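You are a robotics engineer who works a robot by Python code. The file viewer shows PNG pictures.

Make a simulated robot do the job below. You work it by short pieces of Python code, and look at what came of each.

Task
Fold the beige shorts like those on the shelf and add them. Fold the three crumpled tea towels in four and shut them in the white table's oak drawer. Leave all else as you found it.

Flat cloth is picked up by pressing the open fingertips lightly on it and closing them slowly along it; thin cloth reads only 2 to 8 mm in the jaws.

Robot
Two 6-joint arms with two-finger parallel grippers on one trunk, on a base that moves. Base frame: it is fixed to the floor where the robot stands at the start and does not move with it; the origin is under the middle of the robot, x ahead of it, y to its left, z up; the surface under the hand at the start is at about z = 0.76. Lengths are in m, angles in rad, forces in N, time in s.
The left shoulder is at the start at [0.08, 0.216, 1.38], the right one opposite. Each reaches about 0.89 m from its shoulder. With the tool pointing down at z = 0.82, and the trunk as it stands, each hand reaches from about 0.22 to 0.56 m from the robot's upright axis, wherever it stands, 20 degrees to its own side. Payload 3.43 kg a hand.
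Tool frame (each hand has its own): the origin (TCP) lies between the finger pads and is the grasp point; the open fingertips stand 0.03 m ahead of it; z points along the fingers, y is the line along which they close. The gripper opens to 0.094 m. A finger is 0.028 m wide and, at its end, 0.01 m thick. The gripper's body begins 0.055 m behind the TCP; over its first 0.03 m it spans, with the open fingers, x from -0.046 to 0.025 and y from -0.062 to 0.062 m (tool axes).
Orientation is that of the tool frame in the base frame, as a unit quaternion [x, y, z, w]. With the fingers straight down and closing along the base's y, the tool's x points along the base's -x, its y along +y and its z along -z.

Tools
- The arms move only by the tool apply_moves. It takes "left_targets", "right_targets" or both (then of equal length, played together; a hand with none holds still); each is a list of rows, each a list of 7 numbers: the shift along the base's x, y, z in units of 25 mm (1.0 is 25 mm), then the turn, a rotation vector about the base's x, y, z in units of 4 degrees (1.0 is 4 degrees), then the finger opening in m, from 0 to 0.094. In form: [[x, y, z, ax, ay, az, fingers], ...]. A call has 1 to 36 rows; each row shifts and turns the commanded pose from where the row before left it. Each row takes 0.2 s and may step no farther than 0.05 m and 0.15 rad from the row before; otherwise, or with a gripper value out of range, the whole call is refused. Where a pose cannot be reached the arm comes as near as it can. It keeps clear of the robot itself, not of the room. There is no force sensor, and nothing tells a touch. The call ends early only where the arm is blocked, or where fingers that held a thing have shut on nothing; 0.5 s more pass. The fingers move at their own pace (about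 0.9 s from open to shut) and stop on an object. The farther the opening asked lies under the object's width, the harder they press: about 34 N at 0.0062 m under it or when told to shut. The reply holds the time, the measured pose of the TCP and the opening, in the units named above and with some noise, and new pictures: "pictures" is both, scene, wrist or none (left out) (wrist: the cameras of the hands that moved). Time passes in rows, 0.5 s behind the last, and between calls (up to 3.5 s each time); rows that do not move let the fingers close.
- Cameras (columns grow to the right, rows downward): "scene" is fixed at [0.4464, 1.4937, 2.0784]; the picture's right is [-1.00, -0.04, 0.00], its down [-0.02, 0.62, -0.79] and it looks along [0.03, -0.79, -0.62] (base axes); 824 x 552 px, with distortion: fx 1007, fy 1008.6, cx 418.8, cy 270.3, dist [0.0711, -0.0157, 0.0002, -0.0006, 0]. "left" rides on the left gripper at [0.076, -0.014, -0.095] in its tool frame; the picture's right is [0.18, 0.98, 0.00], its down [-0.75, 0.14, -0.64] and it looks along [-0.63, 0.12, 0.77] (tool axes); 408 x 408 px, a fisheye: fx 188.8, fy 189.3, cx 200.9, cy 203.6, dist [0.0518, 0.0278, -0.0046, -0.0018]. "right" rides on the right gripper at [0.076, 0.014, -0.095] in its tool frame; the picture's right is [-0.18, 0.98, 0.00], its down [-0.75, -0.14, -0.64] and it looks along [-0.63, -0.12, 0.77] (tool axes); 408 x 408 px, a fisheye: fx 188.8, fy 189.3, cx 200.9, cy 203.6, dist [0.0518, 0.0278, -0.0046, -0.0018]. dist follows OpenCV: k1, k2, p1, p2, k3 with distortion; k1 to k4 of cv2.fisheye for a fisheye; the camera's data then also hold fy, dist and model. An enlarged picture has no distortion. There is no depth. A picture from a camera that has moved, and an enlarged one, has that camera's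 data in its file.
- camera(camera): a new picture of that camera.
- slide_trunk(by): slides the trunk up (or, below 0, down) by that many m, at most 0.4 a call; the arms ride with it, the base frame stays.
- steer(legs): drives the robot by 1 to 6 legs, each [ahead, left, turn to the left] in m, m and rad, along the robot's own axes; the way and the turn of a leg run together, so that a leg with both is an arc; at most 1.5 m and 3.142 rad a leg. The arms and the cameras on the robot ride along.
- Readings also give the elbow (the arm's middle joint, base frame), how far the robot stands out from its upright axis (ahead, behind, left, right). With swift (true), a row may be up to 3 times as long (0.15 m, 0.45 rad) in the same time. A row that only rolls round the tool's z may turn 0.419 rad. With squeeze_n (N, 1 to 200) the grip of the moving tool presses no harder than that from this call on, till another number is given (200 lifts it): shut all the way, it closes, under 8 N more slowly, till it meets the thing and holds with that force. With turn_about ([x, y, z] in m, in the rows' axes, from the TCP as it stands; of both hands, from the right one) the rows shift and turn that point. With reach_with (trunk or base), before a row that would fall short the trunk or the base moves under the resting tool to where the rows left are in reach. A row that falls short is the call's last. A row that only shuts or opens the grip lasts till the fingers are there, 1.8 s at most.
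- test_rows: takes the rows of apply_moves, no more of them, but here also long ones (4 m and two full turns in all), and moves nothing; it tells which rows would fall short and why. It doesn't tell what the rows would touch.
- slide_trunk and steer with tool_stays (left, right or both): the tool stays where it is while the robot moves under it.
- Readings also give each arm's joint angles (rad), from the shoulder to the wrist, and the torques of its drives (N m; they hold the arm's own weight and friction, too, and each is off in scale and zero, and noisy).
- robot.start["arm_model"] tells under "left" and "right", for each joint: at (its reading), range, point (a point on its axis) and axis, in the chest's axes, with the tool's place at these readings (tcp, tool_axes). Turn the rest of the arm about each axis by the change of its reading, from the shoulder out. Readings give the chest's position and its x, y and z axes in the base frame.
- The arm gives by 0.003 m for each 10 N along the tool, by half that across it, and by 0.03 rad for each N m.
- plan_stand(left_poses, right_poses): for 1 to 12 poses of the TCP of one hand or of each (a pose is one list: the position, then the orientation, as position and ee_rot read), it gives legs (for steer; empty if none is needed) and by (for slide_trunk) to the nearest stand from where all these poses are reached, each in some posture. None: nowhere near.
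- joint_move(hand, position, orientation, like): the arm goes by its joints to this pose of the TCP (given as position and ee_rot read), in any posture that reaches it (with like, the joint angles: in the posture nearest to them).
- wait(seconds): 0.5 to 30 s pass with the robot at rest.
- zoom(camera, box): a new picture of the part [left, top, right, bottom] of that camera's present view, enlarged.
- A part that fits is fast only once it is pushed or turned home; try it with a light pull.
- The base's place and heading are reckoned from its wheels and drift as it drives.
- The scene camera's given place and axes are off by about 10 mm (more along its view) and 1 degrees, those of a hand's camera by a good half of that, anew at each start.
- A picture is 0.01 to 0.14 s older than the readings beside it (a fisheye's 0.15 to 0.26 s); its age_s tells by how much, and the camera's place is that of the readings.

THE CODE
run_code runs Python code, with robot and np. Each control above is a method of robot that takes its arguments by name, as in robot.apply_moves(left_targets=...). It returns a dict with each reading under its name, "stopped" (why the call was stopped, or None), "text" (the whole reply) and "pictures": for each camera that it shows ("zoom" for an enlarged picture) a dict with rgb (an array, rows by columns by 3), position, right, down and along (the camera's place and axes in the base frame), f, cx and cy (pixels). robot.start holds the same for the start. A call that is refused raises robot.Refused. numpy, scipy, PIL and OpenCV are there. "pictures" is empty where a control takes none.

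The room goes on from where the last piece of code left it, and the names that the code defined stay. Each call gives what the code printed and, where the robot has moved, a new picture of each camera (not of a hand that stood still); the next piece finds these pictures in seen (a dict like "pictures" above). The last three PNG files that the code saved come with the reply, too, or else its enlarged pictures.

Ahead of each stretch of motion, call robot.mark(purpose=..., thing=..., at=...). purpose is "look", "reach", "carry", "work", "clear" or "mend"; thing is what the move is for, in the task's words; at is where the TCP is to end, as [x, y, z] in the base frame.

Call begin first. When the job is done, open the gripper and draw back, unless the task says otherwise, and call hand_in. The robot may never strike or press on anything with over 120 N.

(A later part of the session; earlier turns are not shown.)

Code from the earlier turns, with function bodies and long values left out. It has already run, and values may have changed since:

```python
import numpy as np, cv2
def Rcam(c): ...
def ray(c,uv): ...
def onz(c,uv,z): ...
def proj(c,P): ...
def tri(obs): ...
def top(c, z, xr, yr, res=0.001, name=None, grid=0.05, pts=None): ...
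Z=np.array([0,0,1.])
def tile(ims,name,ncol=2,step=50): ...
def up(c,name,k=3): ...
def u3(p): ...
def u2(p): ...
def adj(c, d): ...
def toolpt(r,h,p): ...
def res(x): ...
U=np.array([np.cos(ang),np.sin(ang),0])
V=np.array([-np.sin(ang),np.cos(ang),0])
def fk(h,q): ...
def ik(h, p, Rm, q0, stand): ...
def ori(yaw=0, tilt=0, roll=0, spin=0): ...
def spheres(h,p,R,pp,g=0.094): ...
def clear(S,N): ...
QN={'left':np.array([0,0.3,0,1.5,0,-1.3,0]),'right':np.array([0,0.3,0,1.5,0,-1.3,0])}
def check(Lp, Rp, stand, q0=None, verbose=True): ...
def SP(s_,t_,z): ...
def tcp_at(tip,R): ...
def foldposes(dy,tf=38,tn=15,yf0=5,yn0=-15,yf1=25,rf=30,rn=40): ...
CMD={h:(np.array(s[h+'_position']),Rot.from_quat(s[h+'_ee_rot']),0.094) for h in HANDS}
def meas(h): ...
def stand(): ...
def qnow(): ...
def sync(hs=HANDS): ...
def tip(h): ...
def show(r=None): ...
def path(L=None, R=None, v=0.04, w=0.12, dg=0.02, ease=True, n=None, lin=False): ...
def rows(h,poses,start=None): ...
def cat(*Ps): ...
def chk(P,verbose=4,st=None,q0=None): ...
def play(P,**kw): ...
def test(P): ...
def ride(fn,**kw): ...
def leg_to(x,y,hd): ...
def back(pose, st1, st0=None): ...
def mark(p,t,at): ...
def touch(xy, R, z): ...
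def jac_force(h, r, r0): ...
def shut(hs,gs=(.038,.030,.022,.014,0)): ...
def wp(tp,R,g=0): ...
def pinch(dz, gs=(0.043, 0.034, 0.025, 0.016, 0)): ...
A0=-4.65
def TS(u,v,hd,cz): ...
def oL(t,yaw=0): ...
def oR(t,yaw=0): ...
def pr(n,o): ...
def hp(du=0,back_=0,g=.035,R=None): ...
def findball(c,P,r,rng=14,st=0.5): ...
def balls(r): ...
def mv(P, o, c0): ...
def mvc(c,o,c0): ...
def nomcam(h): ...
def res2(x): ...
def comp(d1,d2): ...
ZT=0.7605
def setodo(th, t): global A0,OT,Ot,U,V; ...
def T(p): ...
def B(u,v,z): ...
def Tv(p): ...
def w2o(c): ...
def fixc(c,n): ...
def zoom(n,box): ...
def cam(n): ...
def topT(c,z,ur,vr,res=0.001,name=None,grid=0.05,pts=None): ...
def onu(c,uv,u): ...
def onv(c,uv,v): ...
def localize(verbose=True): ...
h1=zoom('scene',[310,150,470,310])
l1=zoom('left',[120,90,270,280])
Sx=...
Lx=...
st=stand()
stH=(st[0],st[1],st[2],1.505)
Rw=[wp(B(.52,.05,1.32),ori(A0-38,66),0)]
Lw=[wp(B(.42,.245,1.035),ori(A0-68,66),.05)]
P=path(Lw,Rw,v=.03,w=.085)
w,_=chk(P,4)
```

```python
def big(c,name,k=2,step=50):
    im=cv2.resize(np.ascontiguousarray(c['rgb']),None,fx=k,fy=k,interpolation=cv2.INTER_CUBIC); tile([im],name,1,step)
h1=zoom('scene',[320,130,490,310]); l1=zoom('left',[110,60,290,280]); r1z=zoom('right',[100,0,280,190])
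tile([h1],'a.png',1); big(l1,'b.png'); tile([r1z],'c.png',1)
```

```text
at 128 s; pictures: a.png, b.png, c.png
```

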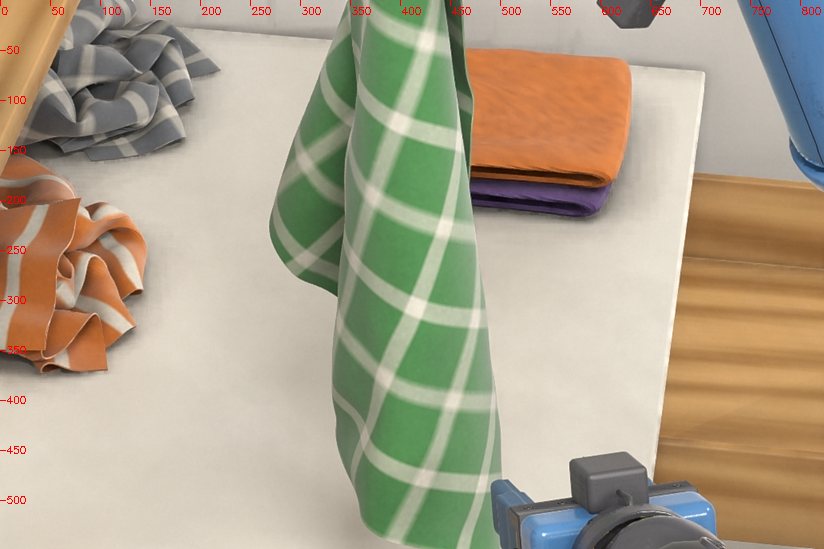

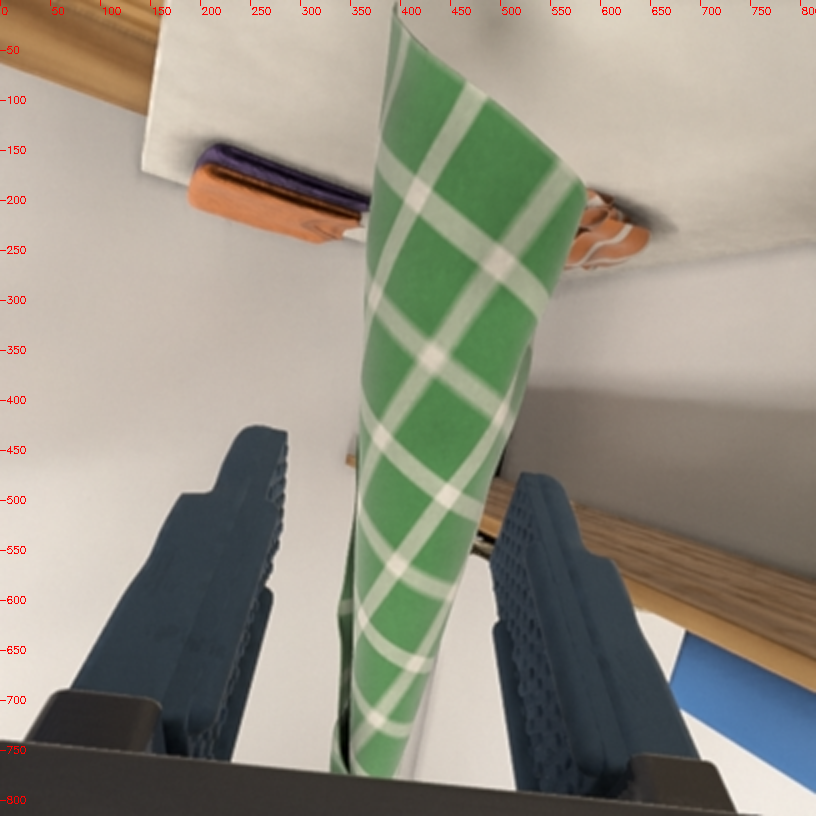

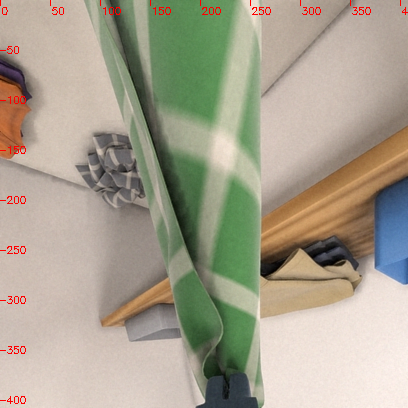

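```python
h2=zoom('scene',[365,255,455,330]); l2=zoom('left',[165,25,275,135]); tile([h2],'a.png',1); big(l2,'b.png')
```

```text
at 128 s; pictures: a.png, b.png
```

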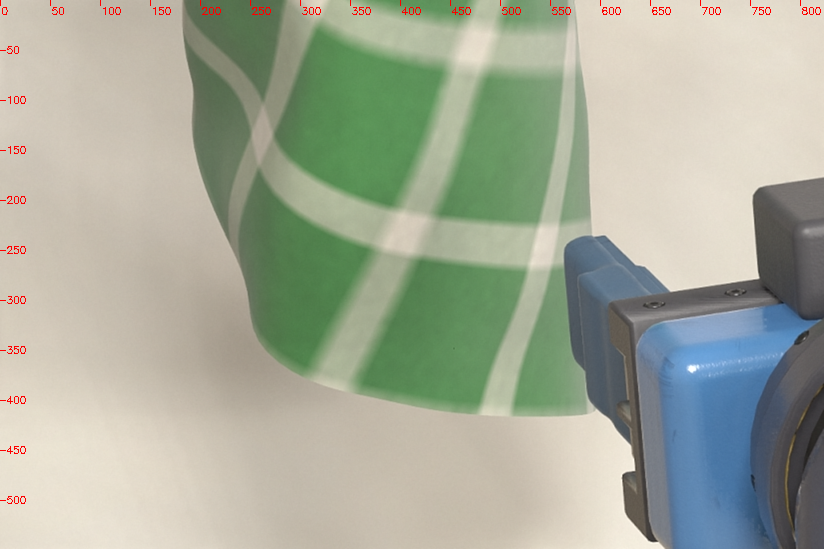

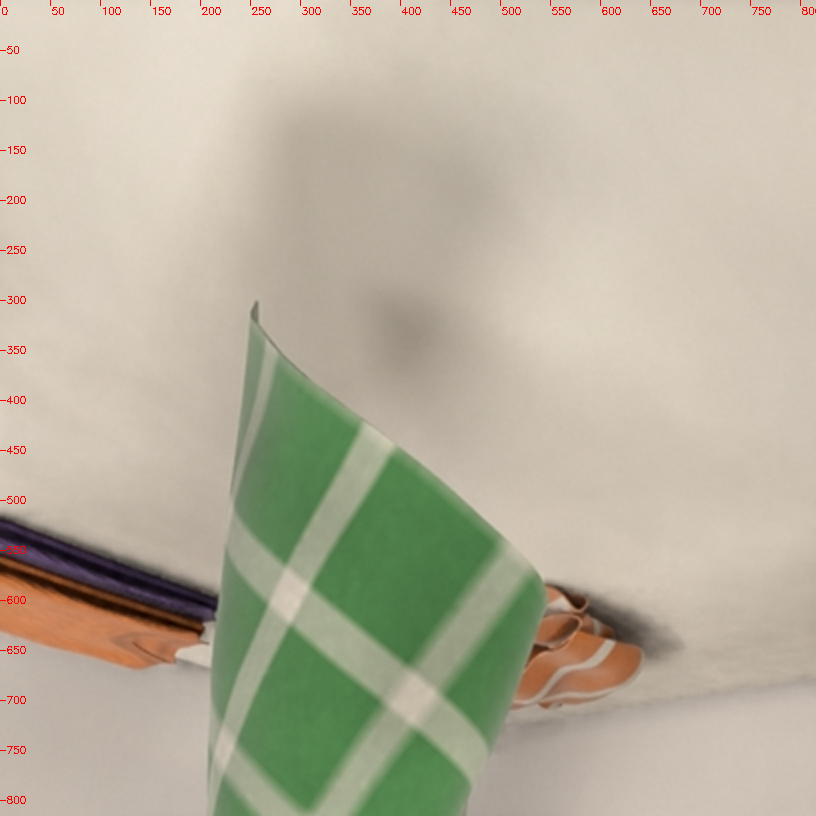

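```python
pr('e1',[(h2,(335,385)),(l2,u2((518,547)))]); pr('e2',[(h2,(496,413)),(l2,u2((378,435)))]); pr('e3?',[(h2,(590,410)),(l2,u2((272,345)))])
pr('x1',[(h2,(405,235)),(l2,u2((412,697)))]); pr('x2',[(h2,(545,245)),(l2,u2((288,595)))])
for v in (.13,.11,.09,.07,.05,.03):
    for nm,uv in (('stripe',(272,345)),('tip',(257,300))):
        q=onv(l2,u2(uv),v)[0]; print(nm,T(q),round(np.linalg.norm(q-tip('right')),3),np.round(proj(h2,q)[0]),end=' | ')
    print()
print(T(l2['position']))
```

```text
e1 [0.521  0.1446 0.9059] [0.0015 0.0015]
e2 [0.4831 0.1241 0.8853] [0.0009 0.0009]
e3? [0.4635 0.086  0.857 ] [0.0011 0.0011]
x1 [0.5055 0.1313 0.9459] [0.0004 0.0004]
x2 [0.4747 0.1003 0.9216] [0.0007 0.0007]
stripe [0.4477 0.13   0.8806] 0.452 [632. 460.] | tip [0.4423 0.13   0.8736] 0.459 [652. 483.] | 
stripe [0.4553 0.11   0.8694] 0.458 [610. 439.] | tip [0.4494 0.11   0.8619] 0.467 [632. 464.] | 
stripe [0.4629 0.09   0.8583] 0.466 [588. 419.] | tip [0.4566 0.09   0.8501] 0.475 [612. 446.] | 
stripe [0.4704 0.07   0.8471] 0.475 [567. 400.] | tip [0.4637 0.07   0.8383] 0.485 [592. 428.] | 
stripe [0.478  0.05   0.8359] 0.485 [547. 381.] | tip [0.4708 0.05   0.8265] 0.495 [573. 411.] | 
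stripe [0.4856 0.03   0.8247] 0.496 [527. 363.] | tip [0.478  0.03   0.8148] 0.507 [555. 394.] | 
[0.3567 0.3699 1.0148]
at 128 s; pictures: none, as the robot has not moved
```

```python
Rw=[wp(B(.52,.05,1.40),ori(A0-38,72),0)]
RD=ori(A0-62,82); tD=B(.466,.06,.913+.016)
Lw=[wp(tD-RD.apply([0,0,.075]),RD,.05)]
P=path(Lw,Rw,v=.025,w=.085); w,_=chk(P,2)
if w>0.003:
    mark('reach','green tea towel',tD); play(P); show()
```

```text
0 l e0.000 q[ 0.26  0.25  1.94  1.17 -1.7  -0.96] dq0.04 m0.30 (0.228, 'table', 'cam') | r e0.000 q[-0.61  1.    1.72 -1.14 -1.83  0.42] dq0.02 m0.18 (0.286, 'bluebin', 'finger') | arms 0.188 body/upper
 2 l e0.000 q[ 0.19  0.16  1.9   1.18 -1.53 -1.03] dq0.09 m0.48 (0.189, 'table', 'cam') | r e0.000 q[-0.61  1.04  1.7  -1.16 -1.81  0.39] dq0.02 m0.19 (0.295, 'bluebin', 'finger') | arms 0.175 body/upper
 4 l e0.000 q[ 0.1   0.09  1.83  1.22 -1.34 -1.14] dq0.10 m0.67 (0.147, 'table', 'cam') | r e0.000 q[-0.62  1.08  1.69 -1.18 -1.8   0.37] dq0.02 m0.21 (0.306, 'bluebin', 'finger') | arms 0.178 body/upper
 6 l e0.000 q[ 0.01  0.05  1.73  1.3  -1.16 -1.26] dq0.08 m0.83 (0.108, 'table', 'cam') | r e0.000 q[-0.62  1.12  1.67 -1.2  -1.78  0.35] dq0.02 m0.23 (0.317, 'bluebin', 'finger') | arms 0.192 body/upper
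 7 l e0.000 q[-0.01  0.05  1.71  1.32 -1.12 -1.29] dq0.04 m0.86 (0.1, 'table', 'cam') | r e0.000 q[-0.62  1.13  1.66 -1.2  -1.77  0.34] dq0.01 m0.23 (0.32, 'bluebin', 'finger') | arms 0.197 body/upper
rows 8 worst 0.027
t 129.7 stopped None stand [-0.1196  0.1267 -0.066   1.3097]
left p [0.4286 0.1235 0.9436] T [0.4163 0.152  0.9436] err [-0.9  0.2 -0. ] rot [ 0.2 -0.1 -0.2] g 0.0519 q [-0.01  0.04  1.72  1.32 -1.12 -1.29] tq [0.21 7.98 9.02 0.68 0.46 0.05]
right p [0.5046 0.0334 1.4086] T [0.4985 0.0674 1.4086] err [ 1.  -0.2 -0.7] rot [-0.1 -0.2  0. ] g 0.0023 q [-0.62  1.12  1.67 -1.2  -1.77  0.34] tq [ 0.44 20.22  4.35 -0.29  1.24 -0.01]
at 130 s; pictures: scene, right, left
```

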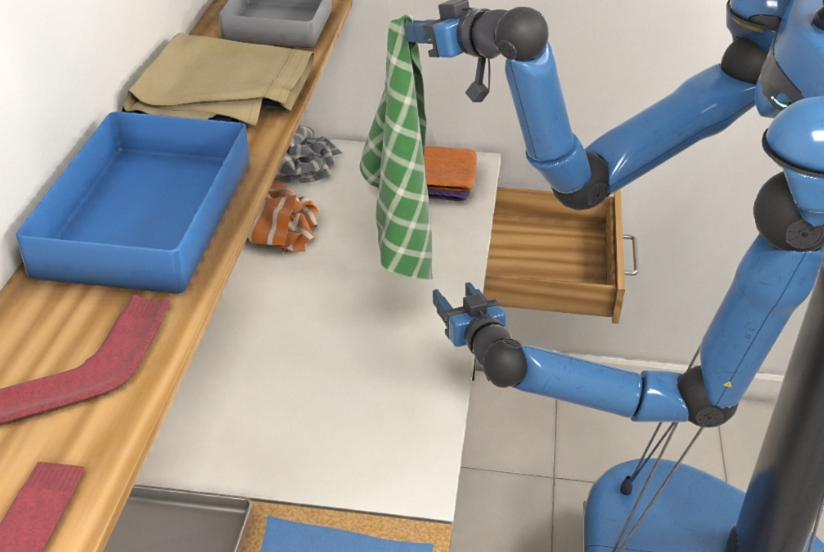

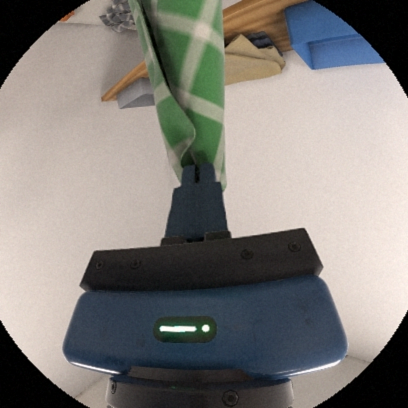

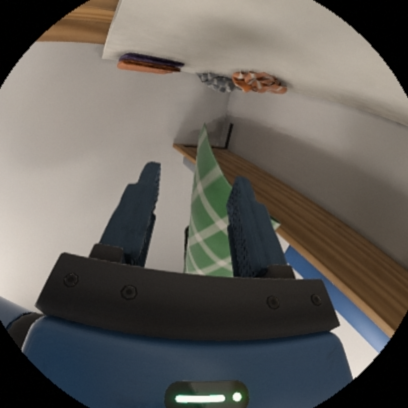

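```python
l3=zoom('left',[120,90,290,260]); h3=zoom('scene',[365,215,475,320]); big(l3,'a.png'); tile([h3],'b.png',1)
print(proj(l3,B(.466,.06,.913))*2, proj(h3,B(.466,.06,.913)))
```

```text
[[386.0227 254.0952]] [[490.9318 336.4313]]
at 130 s; pictures: a.png, b.png
```

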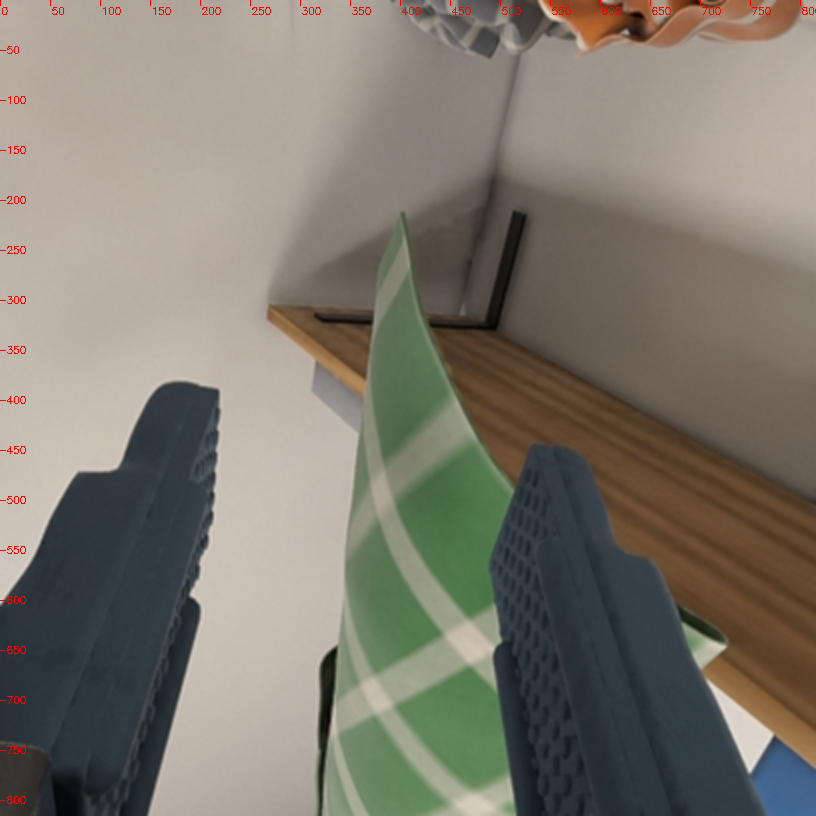

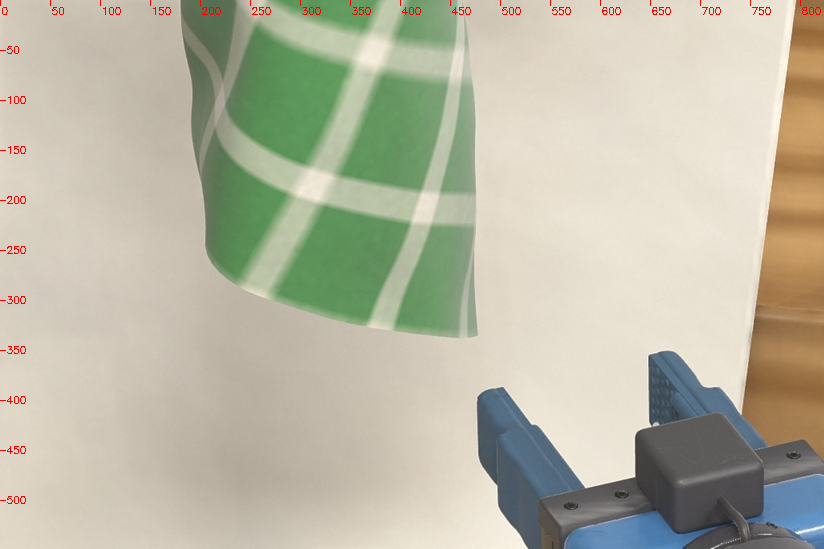

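```python
pD,e=tri([(l3,u2((403,211))),(h3,(477,335))]); print(T(pD),e)
pr('stripe',[(l3,u2((410,262))),(h3,(463,337))]); pr('e2',[(l3,u2((463,418))),(h3,(381,328))])
gD=pD+Z*.016+RD.apply([0,0,.016]); 
Lw=[wp(gD,RD,.05)]; P=path(Lw,None,v=.022); play(P); show()
l3=zoom('left',[120,90,290,260]); h3=zoom('scene',[365,215,475,320]); tile([l3,h3],'a.png',2,0)
```

```text
[0.4731 0.0503 0.9043] [0.0013559460736587128, 0.0013559460736587907]
stripe [0.4745 0.0608 0.9135] [0.0016 0.0016]
e2 [0.4928 0.0876 0.9427] [0.011 0.011]
t 131.7 stopped None stand [-0.1196  0.1267 -0.066   1.3097]
left p [0.4711 0.0308 0.9225] T [0.4653 0.0625 0.9225] err [-1.3  0.1  0.3] rot [-0.3 -0.1 -0.2] g 0.0519 q [-0.22  0.21  1.44  1.34 -0.89 -1.36] tq [0.96 9.55 9.81 0.56 0.18 0.14]
right p [0.5046 0.0334 1.4085] T [0.4985 0.0674 1.4085] err [ 1.  -0.2 -0.8] rot [-0.  -0.2 -0.1] g 0.0023 q [-0.62  1.12  1.67 -1.2  -1.77  0.34] tq [ 0.18 20.33  4.23 -0.34  1.19 -0.03]
at 133 s; pictures: scene, left, a.png
```

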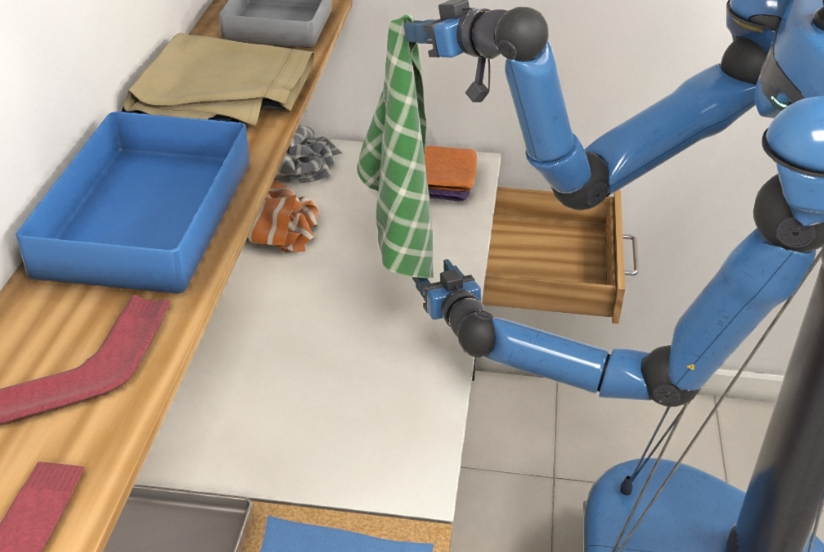

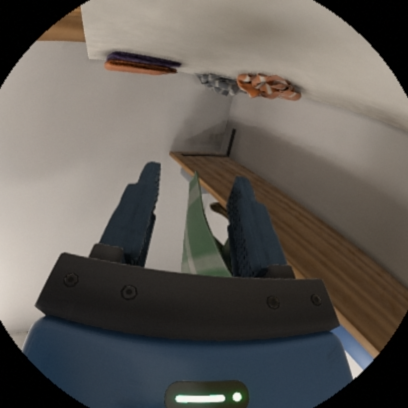

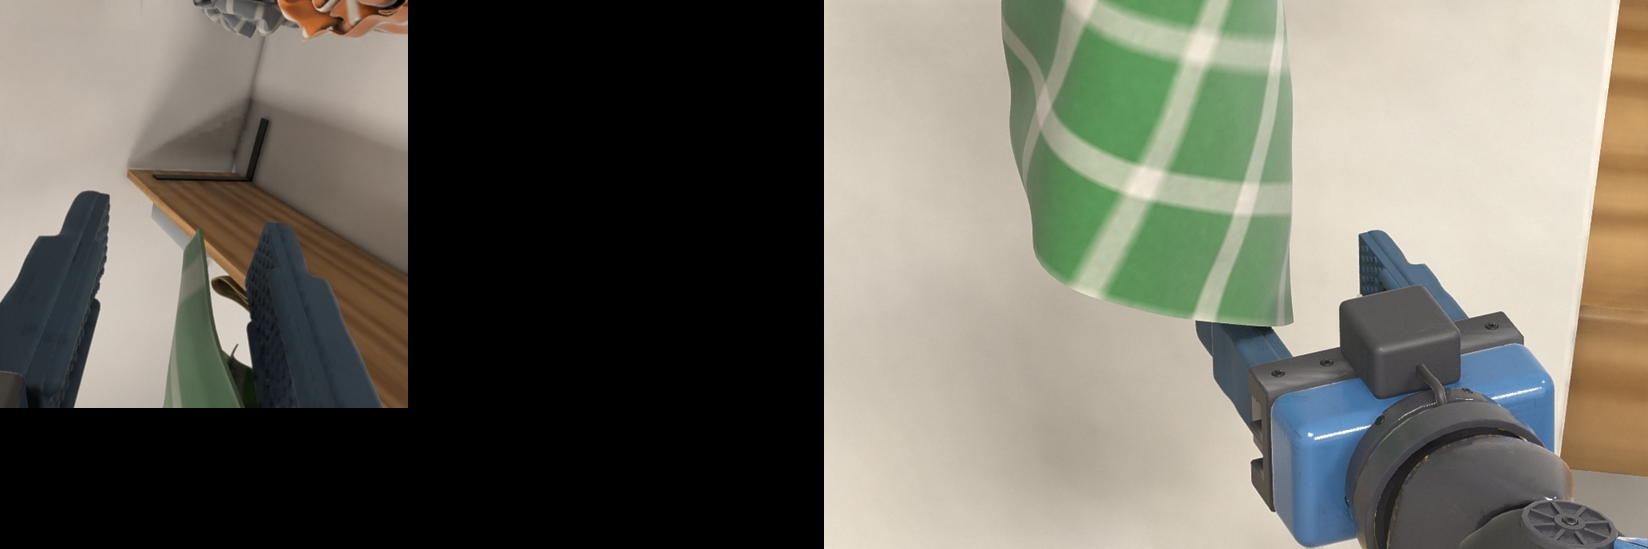

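```python
def intool(h,P): p,R=meas(h); return R.inv().apply(np.array(P)-p)
q,e=tri([(l3,(200,230)),(h3,(469,322))]); qt=intool('left',q); print(qt,e)
if qt[0]>0.003 and -0.02<qt[2]<0.024:
    mark('work','green tea towel',CMD['left'][0]); play({'left':[(CMD['left'][0],CMD['left'][1],0)]}); show()
    l3=zoom('left',[120,90,290,260]); h3=zoom('scene',[365,215,475,320]); tile([l3,h3],'a.png',2,0)
```

```text
[0.0108 0.003  0.0185] [0.0007751613794205677, 0.0007751613794205655]
t 134.2 stopped None stand [-0.1196  0.1267 -0.066   1.3097]
left p [0.4718 0.031  0.923 ] T [0.4659 0.0627 0.923 ] err [-0.6  0.3  0.8] rot [-0.4 -0.  -0.1] g 0.0061 q [-0.22  0.21  1.44  1.34 -0.9  -1.36] tq [0.66 9.98 9.42 0.62 0.28 0.11]
right p [0.5047 0.0333 1.4084] T [0.4986 0.0674 1.4084] err [ 1.1 -0.3 -0.9] rot [-0.  -0.2  0.1] g 0.0023 q [-0.62  1.12  1.67 -1.2  -1.77  0.34] tq [ 0.15 20.62  4.22 -0.29  1.18 -0.03]
at 135 s; pictures: scene, left, a.png
```

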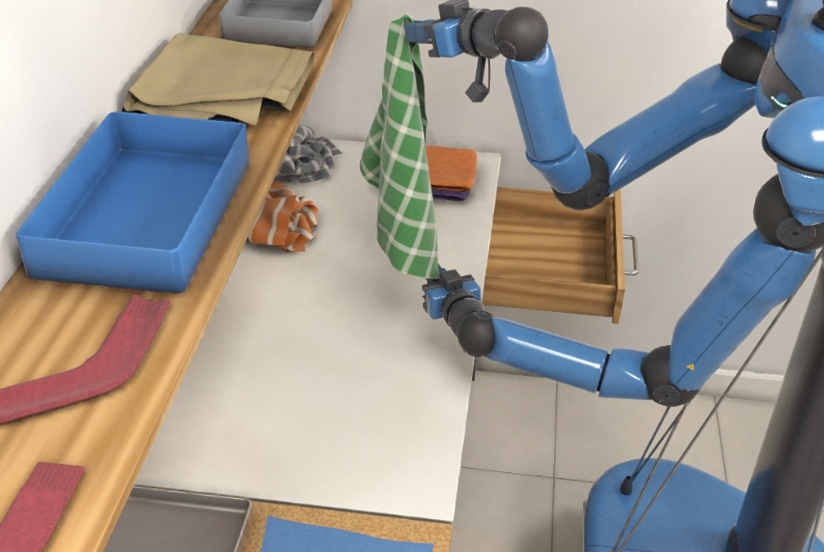

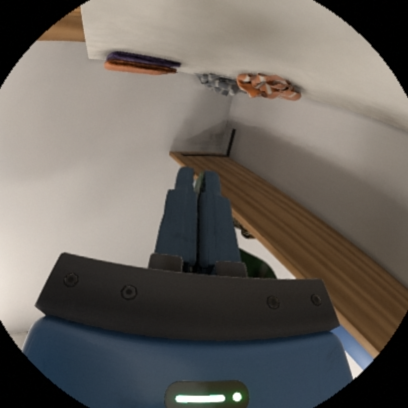

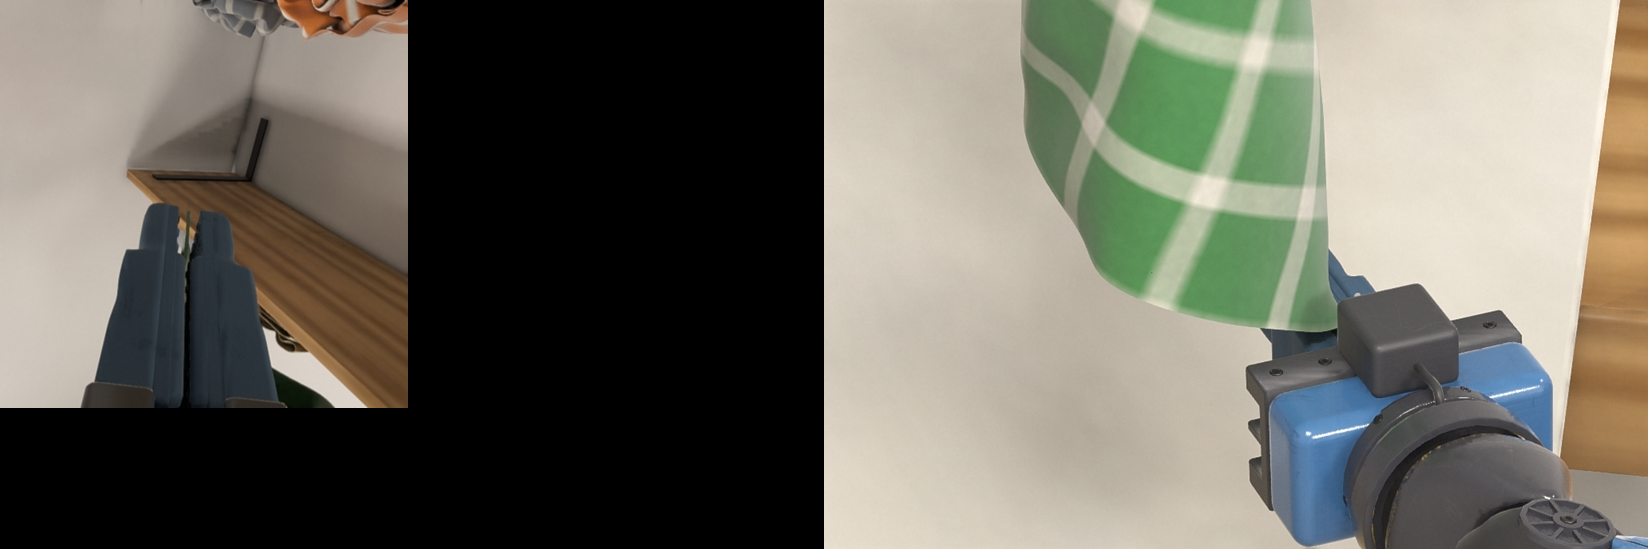

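```python
Rw=[wp(B(.49,-.02,1.23),ori(A0-10,54,0,35),0),wp(B(.455,-.105,1.045),ori(A0+5,40,0,75),0)]
Lw=[wp(B(.465,.2,.975),ori(A0-42,66,0,-35),0),wp(B(.455,.335,1.045),ori(A0-20,48,0,-70),0)]
P=path(Lw,Rw,v=.035,w=.13); w,_=chk(P,3)
if w>0.003:
    mark('work','green tea towel',Lw[-1][0]); play(P); show()
    h3=zoom('scene',[340,150,540,420]); tile([h3],'a.png',1)
```

```text
0 l e0.000 q[-0.2   0.2   1.47  1.29 -0.91 -1.34] dq0.05 m1.10 (0.08, 'table', 'cam') | r e0.000 q[-0.62  1.1   1.71 -1.17 -1.78  0.29] dq0.05 m0.23 (0.317, 'bluebin', 'finger') | arms 0.184 fore/upper
 3 l e0.000 q[-0.11  0.12  1.71  1.04 -1.01 -1.27] dq0.08 m0.85 (0.115, 'table', 'cam') | r e0.000 q[-0.53  0.95  1.97 -0.91 -1.84 -0.06] dq0.12 m0.16 (0.304, 'bluebin', 'finger') | arms 0.171 body/upper
 6 l e0.000 q[-0.02  0.08  1.91  0.85 -1.12 -1.29] dq0.06 m0.66 (0.156, 'table', 'cam') | r e0.000 q[-0.39  0.8   2.15 -0.61 -1.96 -0.36] dq0.10 m0.05 (0.292, 'shelf', 'finger') | arms 0.197 body/upper
 9 l e0.000 q[ 0.06  0.09  2.06  0.69 -1.28 -1.34] dq0.08 m0.51 (0.203, 'table', 'cam') | r e0.000 q[-0.24  0.66  2.25 -0.32 -2.01 -0.63] dq0.10 m0.00 (0.28, 'shelf', 'finger') | arms 0.271 body/body
12 l e0.000 q[ 0.13  0.16  2.16  0.54 -1.51 -1.4 ] dq0.07 m0.40 (0.26, 'table', 'body') | r e0.000 q[-0.09  0.48  2.29 -0.08 -1.95 -0.96] dq0.12 m0.05 (0.241, 'drawer', 'upper') | arms 0.310 body/body
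15 l e0.000 q[ 0.17  0.25  2.23  0.41 -1.7  -1.51] dq0.05 m0.30 (0.295, 'table', 'body') | r e0.000 q[ 0.04  0.34  2.25  0.08 -1.88 -1.33] dq0.12 m0.12 (0.208, 'drawer', 'upper') | arms 0.328 upper/upper
16 l e0.000 q[ 0.17  0.26  2.24  0.39 -1.73 -1.53] dq0.02 m0.28 (0.298, 'shelf', 'finger') | r e0.000 q[ 0.06  0.33  2.24  0.1  -1.87 -1.39] dq0.06 m0.13 (0.205, 'drawer', 'upper') | arms 0.329 upper/upper
rows 17 worst -0.007
at 135 s; pictures: none, as the robot has not moved
```

```python
Rw=[wp(B(.49,-.02,1.23),ori(A0-10,62,0,35),0),wp(B(.455,-.105,1.045),ori(A0+5,44,0,75),0)]
P=path(Lw,Rw,v=.035,w=.13); w,_=chk(P,8)
if w>0.003:
    mark('work','green tea towel',Lw[-1][0]); play(P); show()
    h3=zoom('scene',[340,150,540,420]); tile([h3],'a.png',1)
```

```text
0 l e0.000 q[-0.2   0.2   1.47  1.28 -0.91 -1.34] dq0.05 m1.09 (0.08, 'table', 'cam') | r e0.000 q[-0.62  1.09  1.72 -1.17 -1.77  0.29] dq0.06 m0.24 (0.317, 'bluebin', 'finger') | arms 0.182 fore/upper
 8 l e0.000 q[ 0.06  0.08  2.05  0.7  -1.26 -1.34] dq0.09 m0.52 (0.199, 'table', 'cam') | r e0.000 q[-0.27  0.57  2.3  -0.36 -1.85 -0.6 ] dq0.11 m0.16 (0.276, 'drawer', 'upper') | arms 0.262 body/body
15 l e0.000 q[ 0.17  0.26  2.24  0.39 -1.73 -1.53] dq0.02 m0.28 (0.298, 'shelf', 'finger') | r e0.000 q[ 0.06  0.28  2.27  0.1  -1.78 -1.39] dq0.06 m0.22 (0.199, 'drawer', 'upper') | arms 0.329 upper/upper
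rows 16 worst 0.023
t 139.5 stopped None stand [-0.1196  0.1267 -0.066   1.3097]
left p [0.4589 0.3123 1.0661] T [0.4332 0.3424 1.0661] err [-0.9 -0.1  1. ] rot [-0.2  0.1 -0. ] g 0.0063 q [ 0.18  0.26  2.25  0.39 -1.74 -1.52] tq [0.57 8.73 6.82 0.09 1.13 0.08]
right p [ 0.4281 -0.1364  1.0659] T [ 0.4342 -0.1073  1.0659] err [-0.1 -0.5 -0.7] rot [0.3 0.1 0.1] g 0.0023 q [ 0.07  0.28  2.27  0.12 -1.79 -1.4 ] tq [ 0.2  12.42  5.6   0.19  0.94 -0.16]
at 140 s; pictures: scene, right, left, a.png
```

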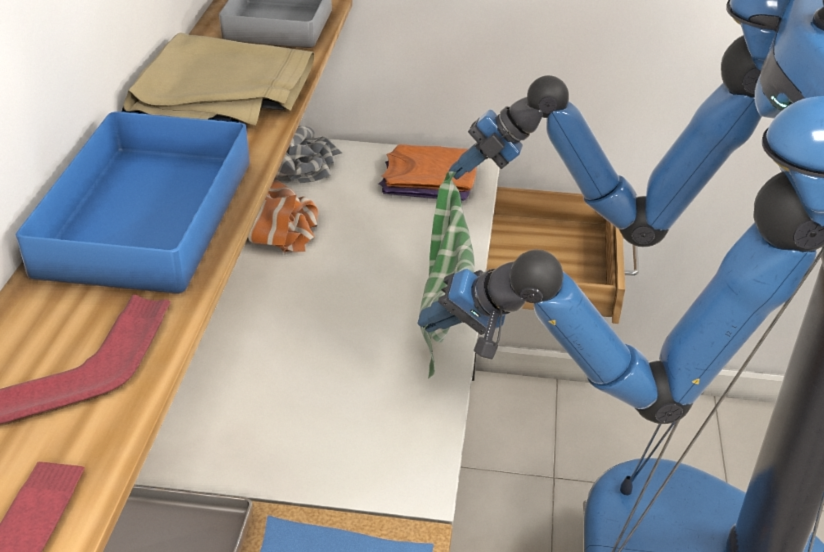

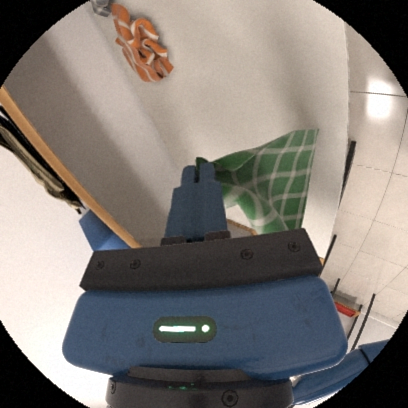

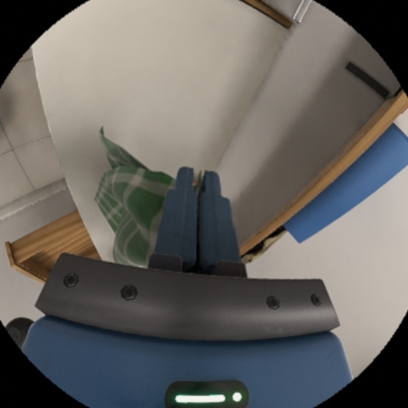

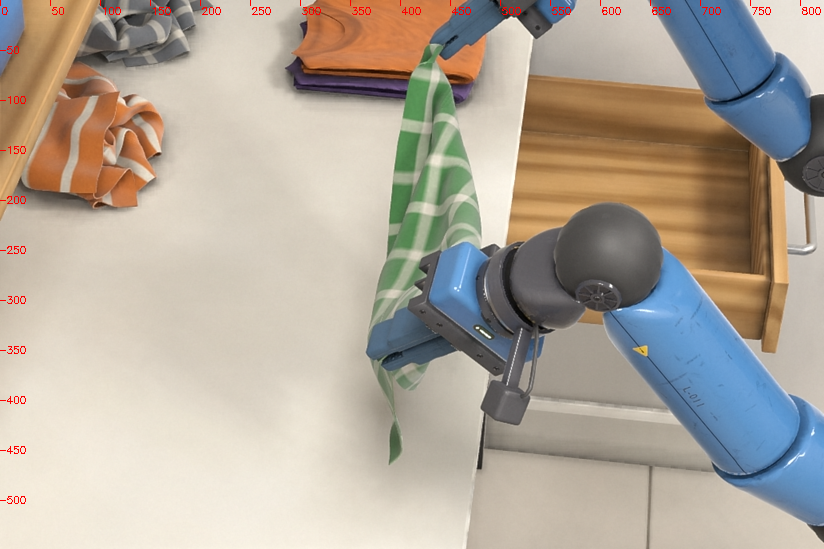

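```python
L11=cam('left');R11=cam('right'); h3=zoom('scene',[340,150,540,420])
pr('X',[(L11,(101,127)),(h3,(390,464))])
l4=zoom('left',[70,110,200,270]); r4=zoom('right',[190,100,340,250]); tile([l4,r4],'a.png',2)
for z in (.8,.82): print('Y',T(onz(R11,(319,129),z)))
Rw=[wp(B(.50,-.105,.985),ori(A0+5,42,0,78),0),wp(B(.645,-.105,.805),ori(A0+5,36,0,80),0)]
Lw=[wp(B(.50,.337,.985),ori(A0-18,46,0,-70),0),wp(B(.645,.337,.805),ori(A0-12,36,0,-75),0)]
P=path(Lw,Rw,v=.03); w,_=chk(P,3)
```

```text
X [0.4485 0.2724 0.8637] [0.0008 0.0008]
Y [[ 0.4228 -0.0248  0.8   ]]
Y [[ 0.4176 -0.0351  0.82  ]]
 0 l e0.000 q[ 0.17  0.26  2.21  0.38 -1.7  -1.54] dq0.04 m0.31 (0.29, 'table', 'body') | r e0.000 q[ 0.06  0.27  2.24  0.1  -1.75 -1.4 ] dq0.04 m0.25 (0.198, 'drawer', 'upper') | arms 0.329 upper/upper
 3 l e0.000 q[ 0.13  0.28  1.95  0.31 -1.49 -1.58] dq0.10 m0.52 (0.228, 'table', 'body') | r e0.000 q[ 0.05  0.29  1.97  0.09 -1.54 -1.47] dq0.10 m0.47 (0.2, 'drawer', 'upper') | arms 0.328 upper/upper
 6 l e0.000 q[ 0.1   0.37  1.61  0.25 -1.3  -1.61] dq0.12 m0.71 (0.165, 'table', 'body') | r e0.000 q[ 0.05  0.37  1.63  0.08 -1.32 -1.5 ] dq0.12 m0.69 (0.168, 'table', 'body') | arms 0.327 upper/upper
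 9 l e0.000 q[ 0.07  0.53  1.16  0.21 -1.07 -1.63] dq0.17 m0.94 (0.104, 'table', 'body') | r e0.000 q[ 0.04  0.52  1.19  0.08 -1.07 -1.53] dq0.16 m0.94 (0.104, 'table', 'body') | arms 0.327 upper/upper
11 l e0.000 q[ 0.05  0.64  0.9   0.19 -0.94 -1.64] dq0.10 m0.86 (0.078, 'table', 'body') | r e0.000 q[ 0.04  0.62  0.94  0.09 -0.93 -1.55] dq0.09 m0.90 (0.078, 'table', 'body') | arms 0.327 upper/upper
rows 12 worst 0.038
at 144 s; pictures: a.png
```

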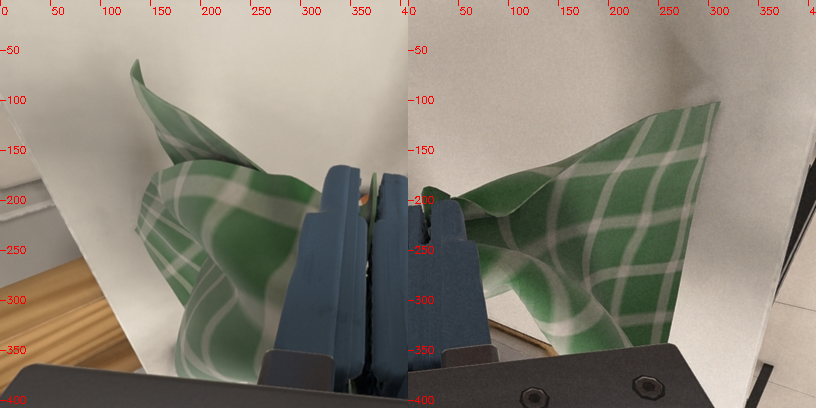

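```python
Rw=[wp(B(.465,-.118,1.02),ori(A0+5,44,0,78),0),wp(B(.52,-.118,.95),ori(A0+5,42,0,78),0),wp(B(.655,-.118,.80),ori(A0+5,36,0,80),0)]
Lw=[wp(B(.465,.352,1.02),ori(A0-20,48,0,-70),0),wp(B(.52,.352,.95),ori(A0-18,44,0,-72),0),wp(B(.655,.352,.80),ori(A0-12,36,0,-75),0)]
P=path(Lw,Rw,v=[.02,.028,.03]); w,_=chk(P,6)
if w>0.003:
    mark('work','green tea towel',Lw[-1][0]); play(P); show()
    h3=zoom('scene',[270,240,500,480]); tile([h3],'a.png',1)
```

```text
0 l e0.000 q[ 0.19  0.25  2.23  0.4  -1.71 -1.55] dq0.03 m0.30 (0.294, 'table', 'body') | r e0.000 q[ 0.08  0.27  2.26  0.11 -1.77 -1.41] dq0.02 m0.24 (0.197, 'drawer', 'upper') | arms 0.330 upper/upper
 6 l e0.000 q[ 0.15  0.32  1.77  0.31 -1.4  -1.66] dq0.10 m0.61 (0.19, 'table', 'body') | r e0.000 q[ 0.08  0.3   1.8   0.11 -1.4  -1.51] dq0.10 m0.61 (0.193, 'table', 'body') | arms 0.330 upper/upper
12 l e0.000 q[ 0.08  0.65  0.89  0.22 -0.94 -1.68] dq0.19 m0.86 (0.081, 'table', 'body') | r e0.000 q[ 0.06  0.62  0.94  0.11 -0.93 -1.57] dq0.18 m0.90 (0.08, 'table', 'body') | arms 0.330 upper/upper
13 l e0.000 q[ 0.08  0.7   0.78  0.22 -0.88 -1.69] dq0.11 m0.75 (0.073, 'table', 'body') | r e0.000 q[ 0.06  0.67  0.83  0.11 -0.88 -1.58] dq0.10 m0.80 (0.073, 'table', 'body') | arms 0.330 upper/upper
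rows 14 worst 0.036
t 147.8 stopped None stand [-0.1196  0.1267 -0.066   1.3097]
left p [0.6631 0.3117 0.8249] T [0.6369 0.3563 0.8249] err [-0.8  0.6  0.6] rot [-0.3  0.3 -0.3] g 0.0063 q [ 0.08  0.69  0.81  0.23 -0.9  -1.7 ] tq [ 0.59 15.07  9.31  0.05  0.7   0.1 ]
right p [ 0.63   -0.1632  0.8233] T [ 0.6375 -0.1198  0.8233] err [ 0.  -0.3 -1. ] rot [0.3 0.1 0. ] g 0.0023 q [ 0.06  0.66  0.84  0.12 -0.89 -1.58] tq [ 0.33 19.66  7.95  0.17  0.69 -0.12]
at 148 s; pictures: scene, right, left, a.png
```

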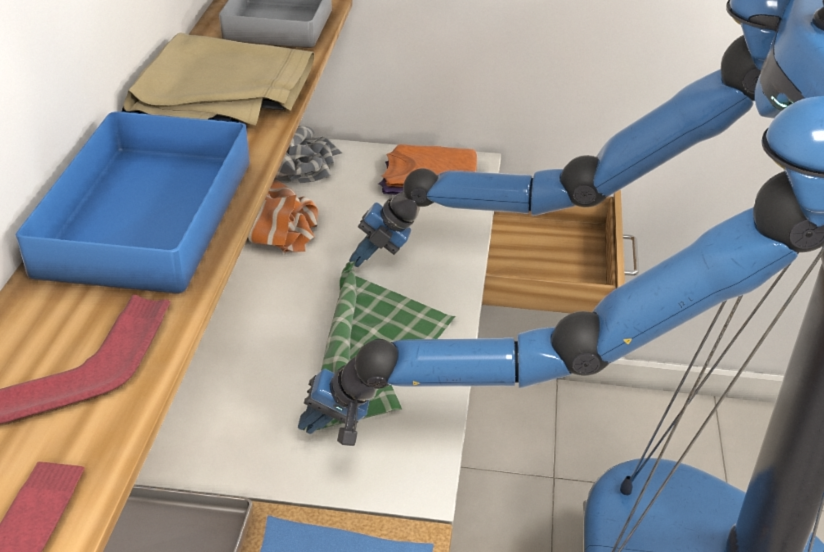

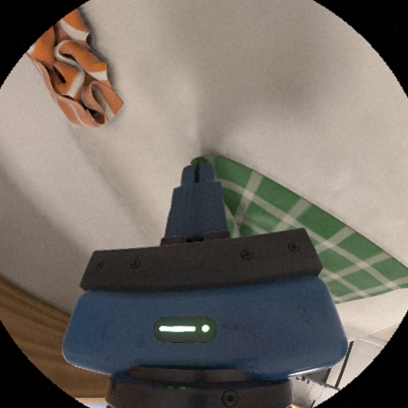

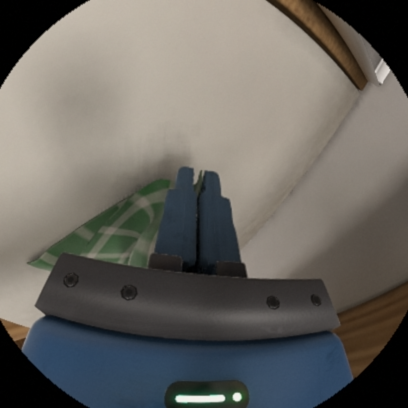

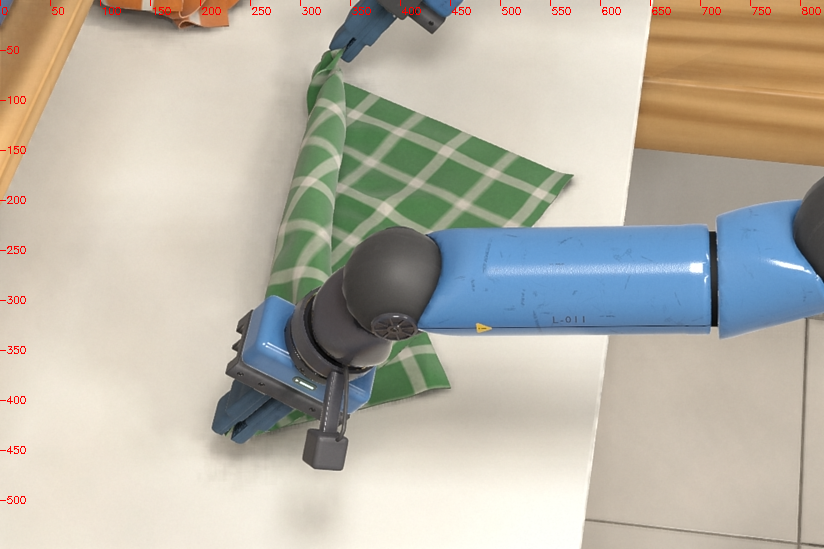

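```python
X=onz(h3,(450,387),ZT+.002)[0]; eL=onz(h3,(426,336),ZT+.002)[0]-X; eS=onz(h3,(365,404),ZT+.002)[0]-X; eL/=np.linalg.norm(eL); eS/=np.linalg.norm(eS)
print(T(X),Tv(eL),Tv(eS),np.degrees(np.arccos(eL@eS)),np.linalg.norm(X-tip('right')),T(onz(h3,(574,175),ZT+.002)))
def vert(xdir,tilt=0):
    # upright tool whose camera side (tool x) faces xdir; tilt leans the fingers toward U
    a=np.degrees(np.arctan2(xdir[1],xdir[0]))-180; a=(a-A0+180)%360-180
    return ori(A0,tilt,0,a)
RX=vert(-eL); gX=X+eL*.018+eS*.020
p,R,_=CMD['left']
P0={'left':[(p+Z*.001*(i+1),R,.035) for i in range(3)]}; old=dict(CMD); CMD['left']=P0['left'][-1]
Lw=[(p+V*.02+Z*.035-U*.015,R,.035),wp(gX+Z*.055,RX,.03)]
P1=path(Lw,None,v=.035,w=.13); CMD.update(old); P=cat(P0,P1); w,_=chk(P,4)
if w>0.003:
    mark('reach','green tea towel',gX+Z*.03); play(P); show()
    l4=zoom('left',[110,70,290,250]); h4=zoom('scene',[270,240,500,480]); tile([h4],'a.png',1)
    tc=T(X); topT(l4,ZT+.002,(tc[0]-.05,tc[0]+.09),(tc[1]-.08,tc[1]+.06),.0003,'b.png',.01,pts=[T(X),T(gX)])
```

```text
[0.4992 0.2536 0.7625] [ 0.4573 -0.8893  0.    ] [0.913 0.408 0.   ] 86.86240132424997 0.40470687664185484 [[ 0.4295 -0.0167  0.7625]]
 0 l e0.000 q[ 0.08  0.7   0.79  0.22 -0.89 -1.69] dq0.02 m0.75 (0.07, 'table', 'finger') | r e0.000 q[ 0.06  0.67  0.83  0.11 -0.88 -1.58] dq0.01 m0.80 (0.073, 'table', 'body') | arms 0.330 upper/upper
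 4 l e0.000 q[ 0.12  0.62  1.03  0.22 -1.06 -1.69] dq0.14 m0.95 (0.104, 'table', 'finger') | r e0.000 q[ 0.06  0.67  0.83  0.11 -0.88 -1.58] dq0.00 m0.80 (0.073, 'table', 'body') | arms 0.332 upper/upper
 8 l e0.000 q[-0.    0.66  1.06  0.02 -1.49 -1.25] dq0.11 m0.52 (0.109, 'table', 'finger') | r e0.000 q[ 0.06  0.67  0.83  0.11 -0.88 -1.58] dq0.00 m0.80 (0.073, 'table', 'body') | arms 0.325 upper/upper
11 l e0.000 q[-0.15  0.71  0.95 -0.   -1.66 -0.95] dq0.06 m0.34 (0.105, 'table', 'finger') | r e0.000 q[ 0.06  0.67  0.83  0.11 -0.88 -1.58] dq0.00 m0.80 (0.073, 'table', 'body') | arms 0.275 body/body
rows 12 worst 0.051
t 150.9 stopped None stand [-0.1196  0.1267 -0.066   1.3097]
left p [0.5432 0.2097 0.8479] T [0.5245 0.246  0.8479] err [-1.1  0.4  0.4] rot [-0.1  0.1 -0.2] g 0.0321 q [-0.16  0.7   0.98  0.   -1.68 -0.95] tq [ 1.19 15.31  8.4  -0.02  0.02  0.04]
right p [ 0.6299 -0.163   0.8235] T [ 0.6374 -0.1196  0.8235] err [-0.1 -0.1 -0.8] rot [0.3 0.1 0. ] g 0.0023 q [ 0.06  0.66  0.84  0.12 -0.89 -1.58] tq [ 0.31 19.57  7.74  0.13  0.68 -0.1 ]
at 151 s; pictures: scene, left, a.png, b.png
```

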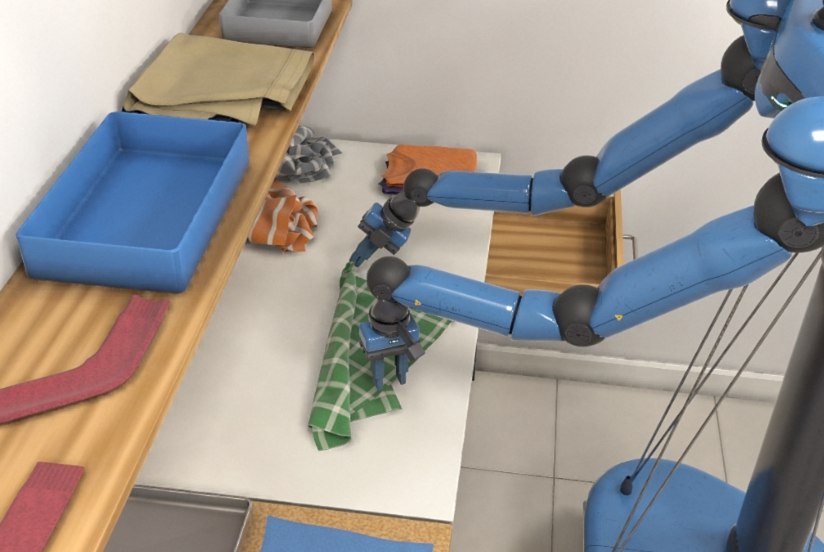

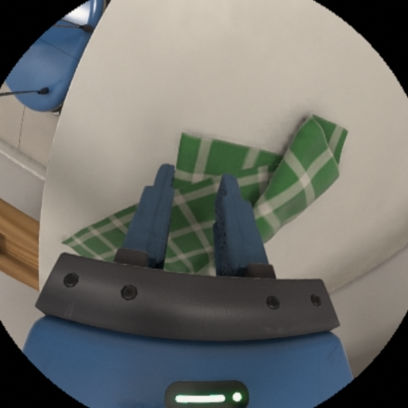

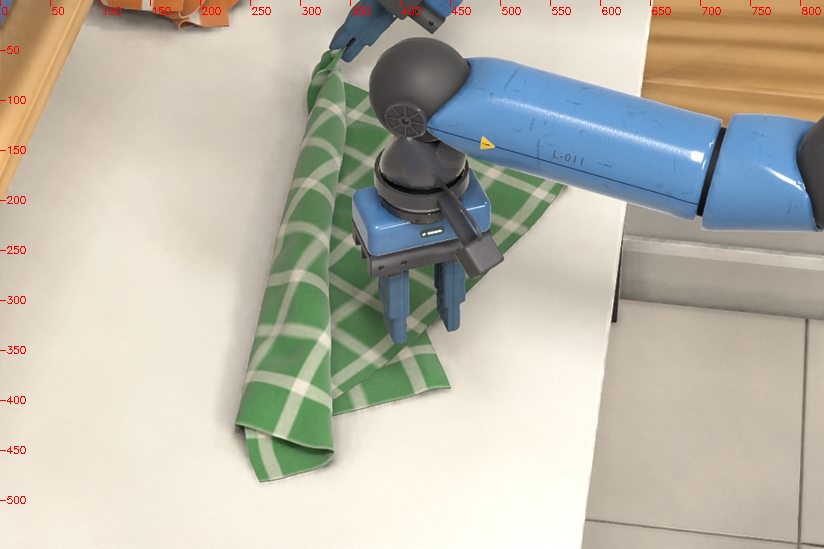

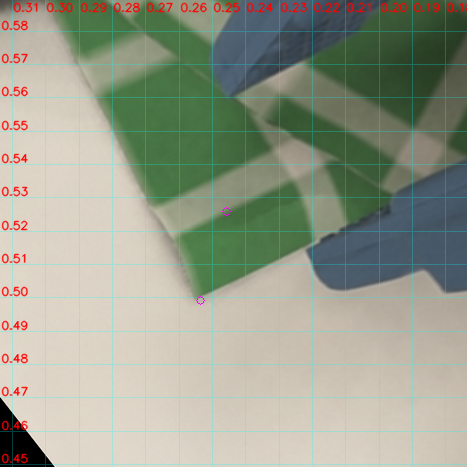

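```python
gX=X+eL*.0145+eS*.019; gp=touch(gX[:2],RX,ZT-.002)
P=path([(gp+Z*.008,RX,.03),(gp,RX,.03)],None,v=[.02,.006]); play(P); show()
e=(meas('left')[0]-CMD['left'][0])[2]
mark('work','green tea towel',gp); play(pinch({'left':max(0,.003-e)},gs=(.022,.014,0))); show()
l4=zoom('left',[130,110,270,230]); tile([l4],'a.png',1)
```

```text
t 152.5 stopped None stand [-0.1196  0.1267 -0.066   1.3098]
left p [0.5414 0.2121 0.7918] T [0.5226 0.2483 0.7918] err [-0.6 -0.1  3.3] rot [-0.1 -0.2 -0.3] g 0.0292 q [-0.15  0.72  0.77  0.   -1.48 -0.95] tq [ 0.41 12.9   6.81 -0.04  0.22  0.1 ]
right p [ 0.6295 -0.1632  0.8237] T [ 0.637  -0.1198  0.8237] err [-0.5 -0.3 -0.6] rot [0.3 0.1 0. ] g 0.0023 q [ 0.06  0.66  0.84  0.12 -0.89 -1.58] tq [ 0.32 19.7   7.72  0.13  0.67 -0.11]
t 154.9 stopped None stand [-0.1196  0.1266 -0.068   1.3097]
left p [0.5418 0.2119 0.7918] T [0.523  0.2481 0.7918] err [-0.2 -0.3  3.6] rot [-0.4 -0.2 -0.3] g 0.0019 q [-0.15  0.72  0.77  0.   -1.48 -0.96] tq [ 1.11 11.62  5.31 -0.2  -0.41  0.09]
right p [ 0.6295 -0.1634  0.8238] T [ 0.637  -0.12    0.8238] err [-0.5 -0.5 -0.5] rot [0.3 0.1 0. ] g 0.0023 q [ 0.06  0.66  0.84  0.12 -0.89 -1.58] tq [ 0.24 19.68  7.89  0.14  0.69 -0.12]
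at 155 s; pictures: scene, left, a.png
```

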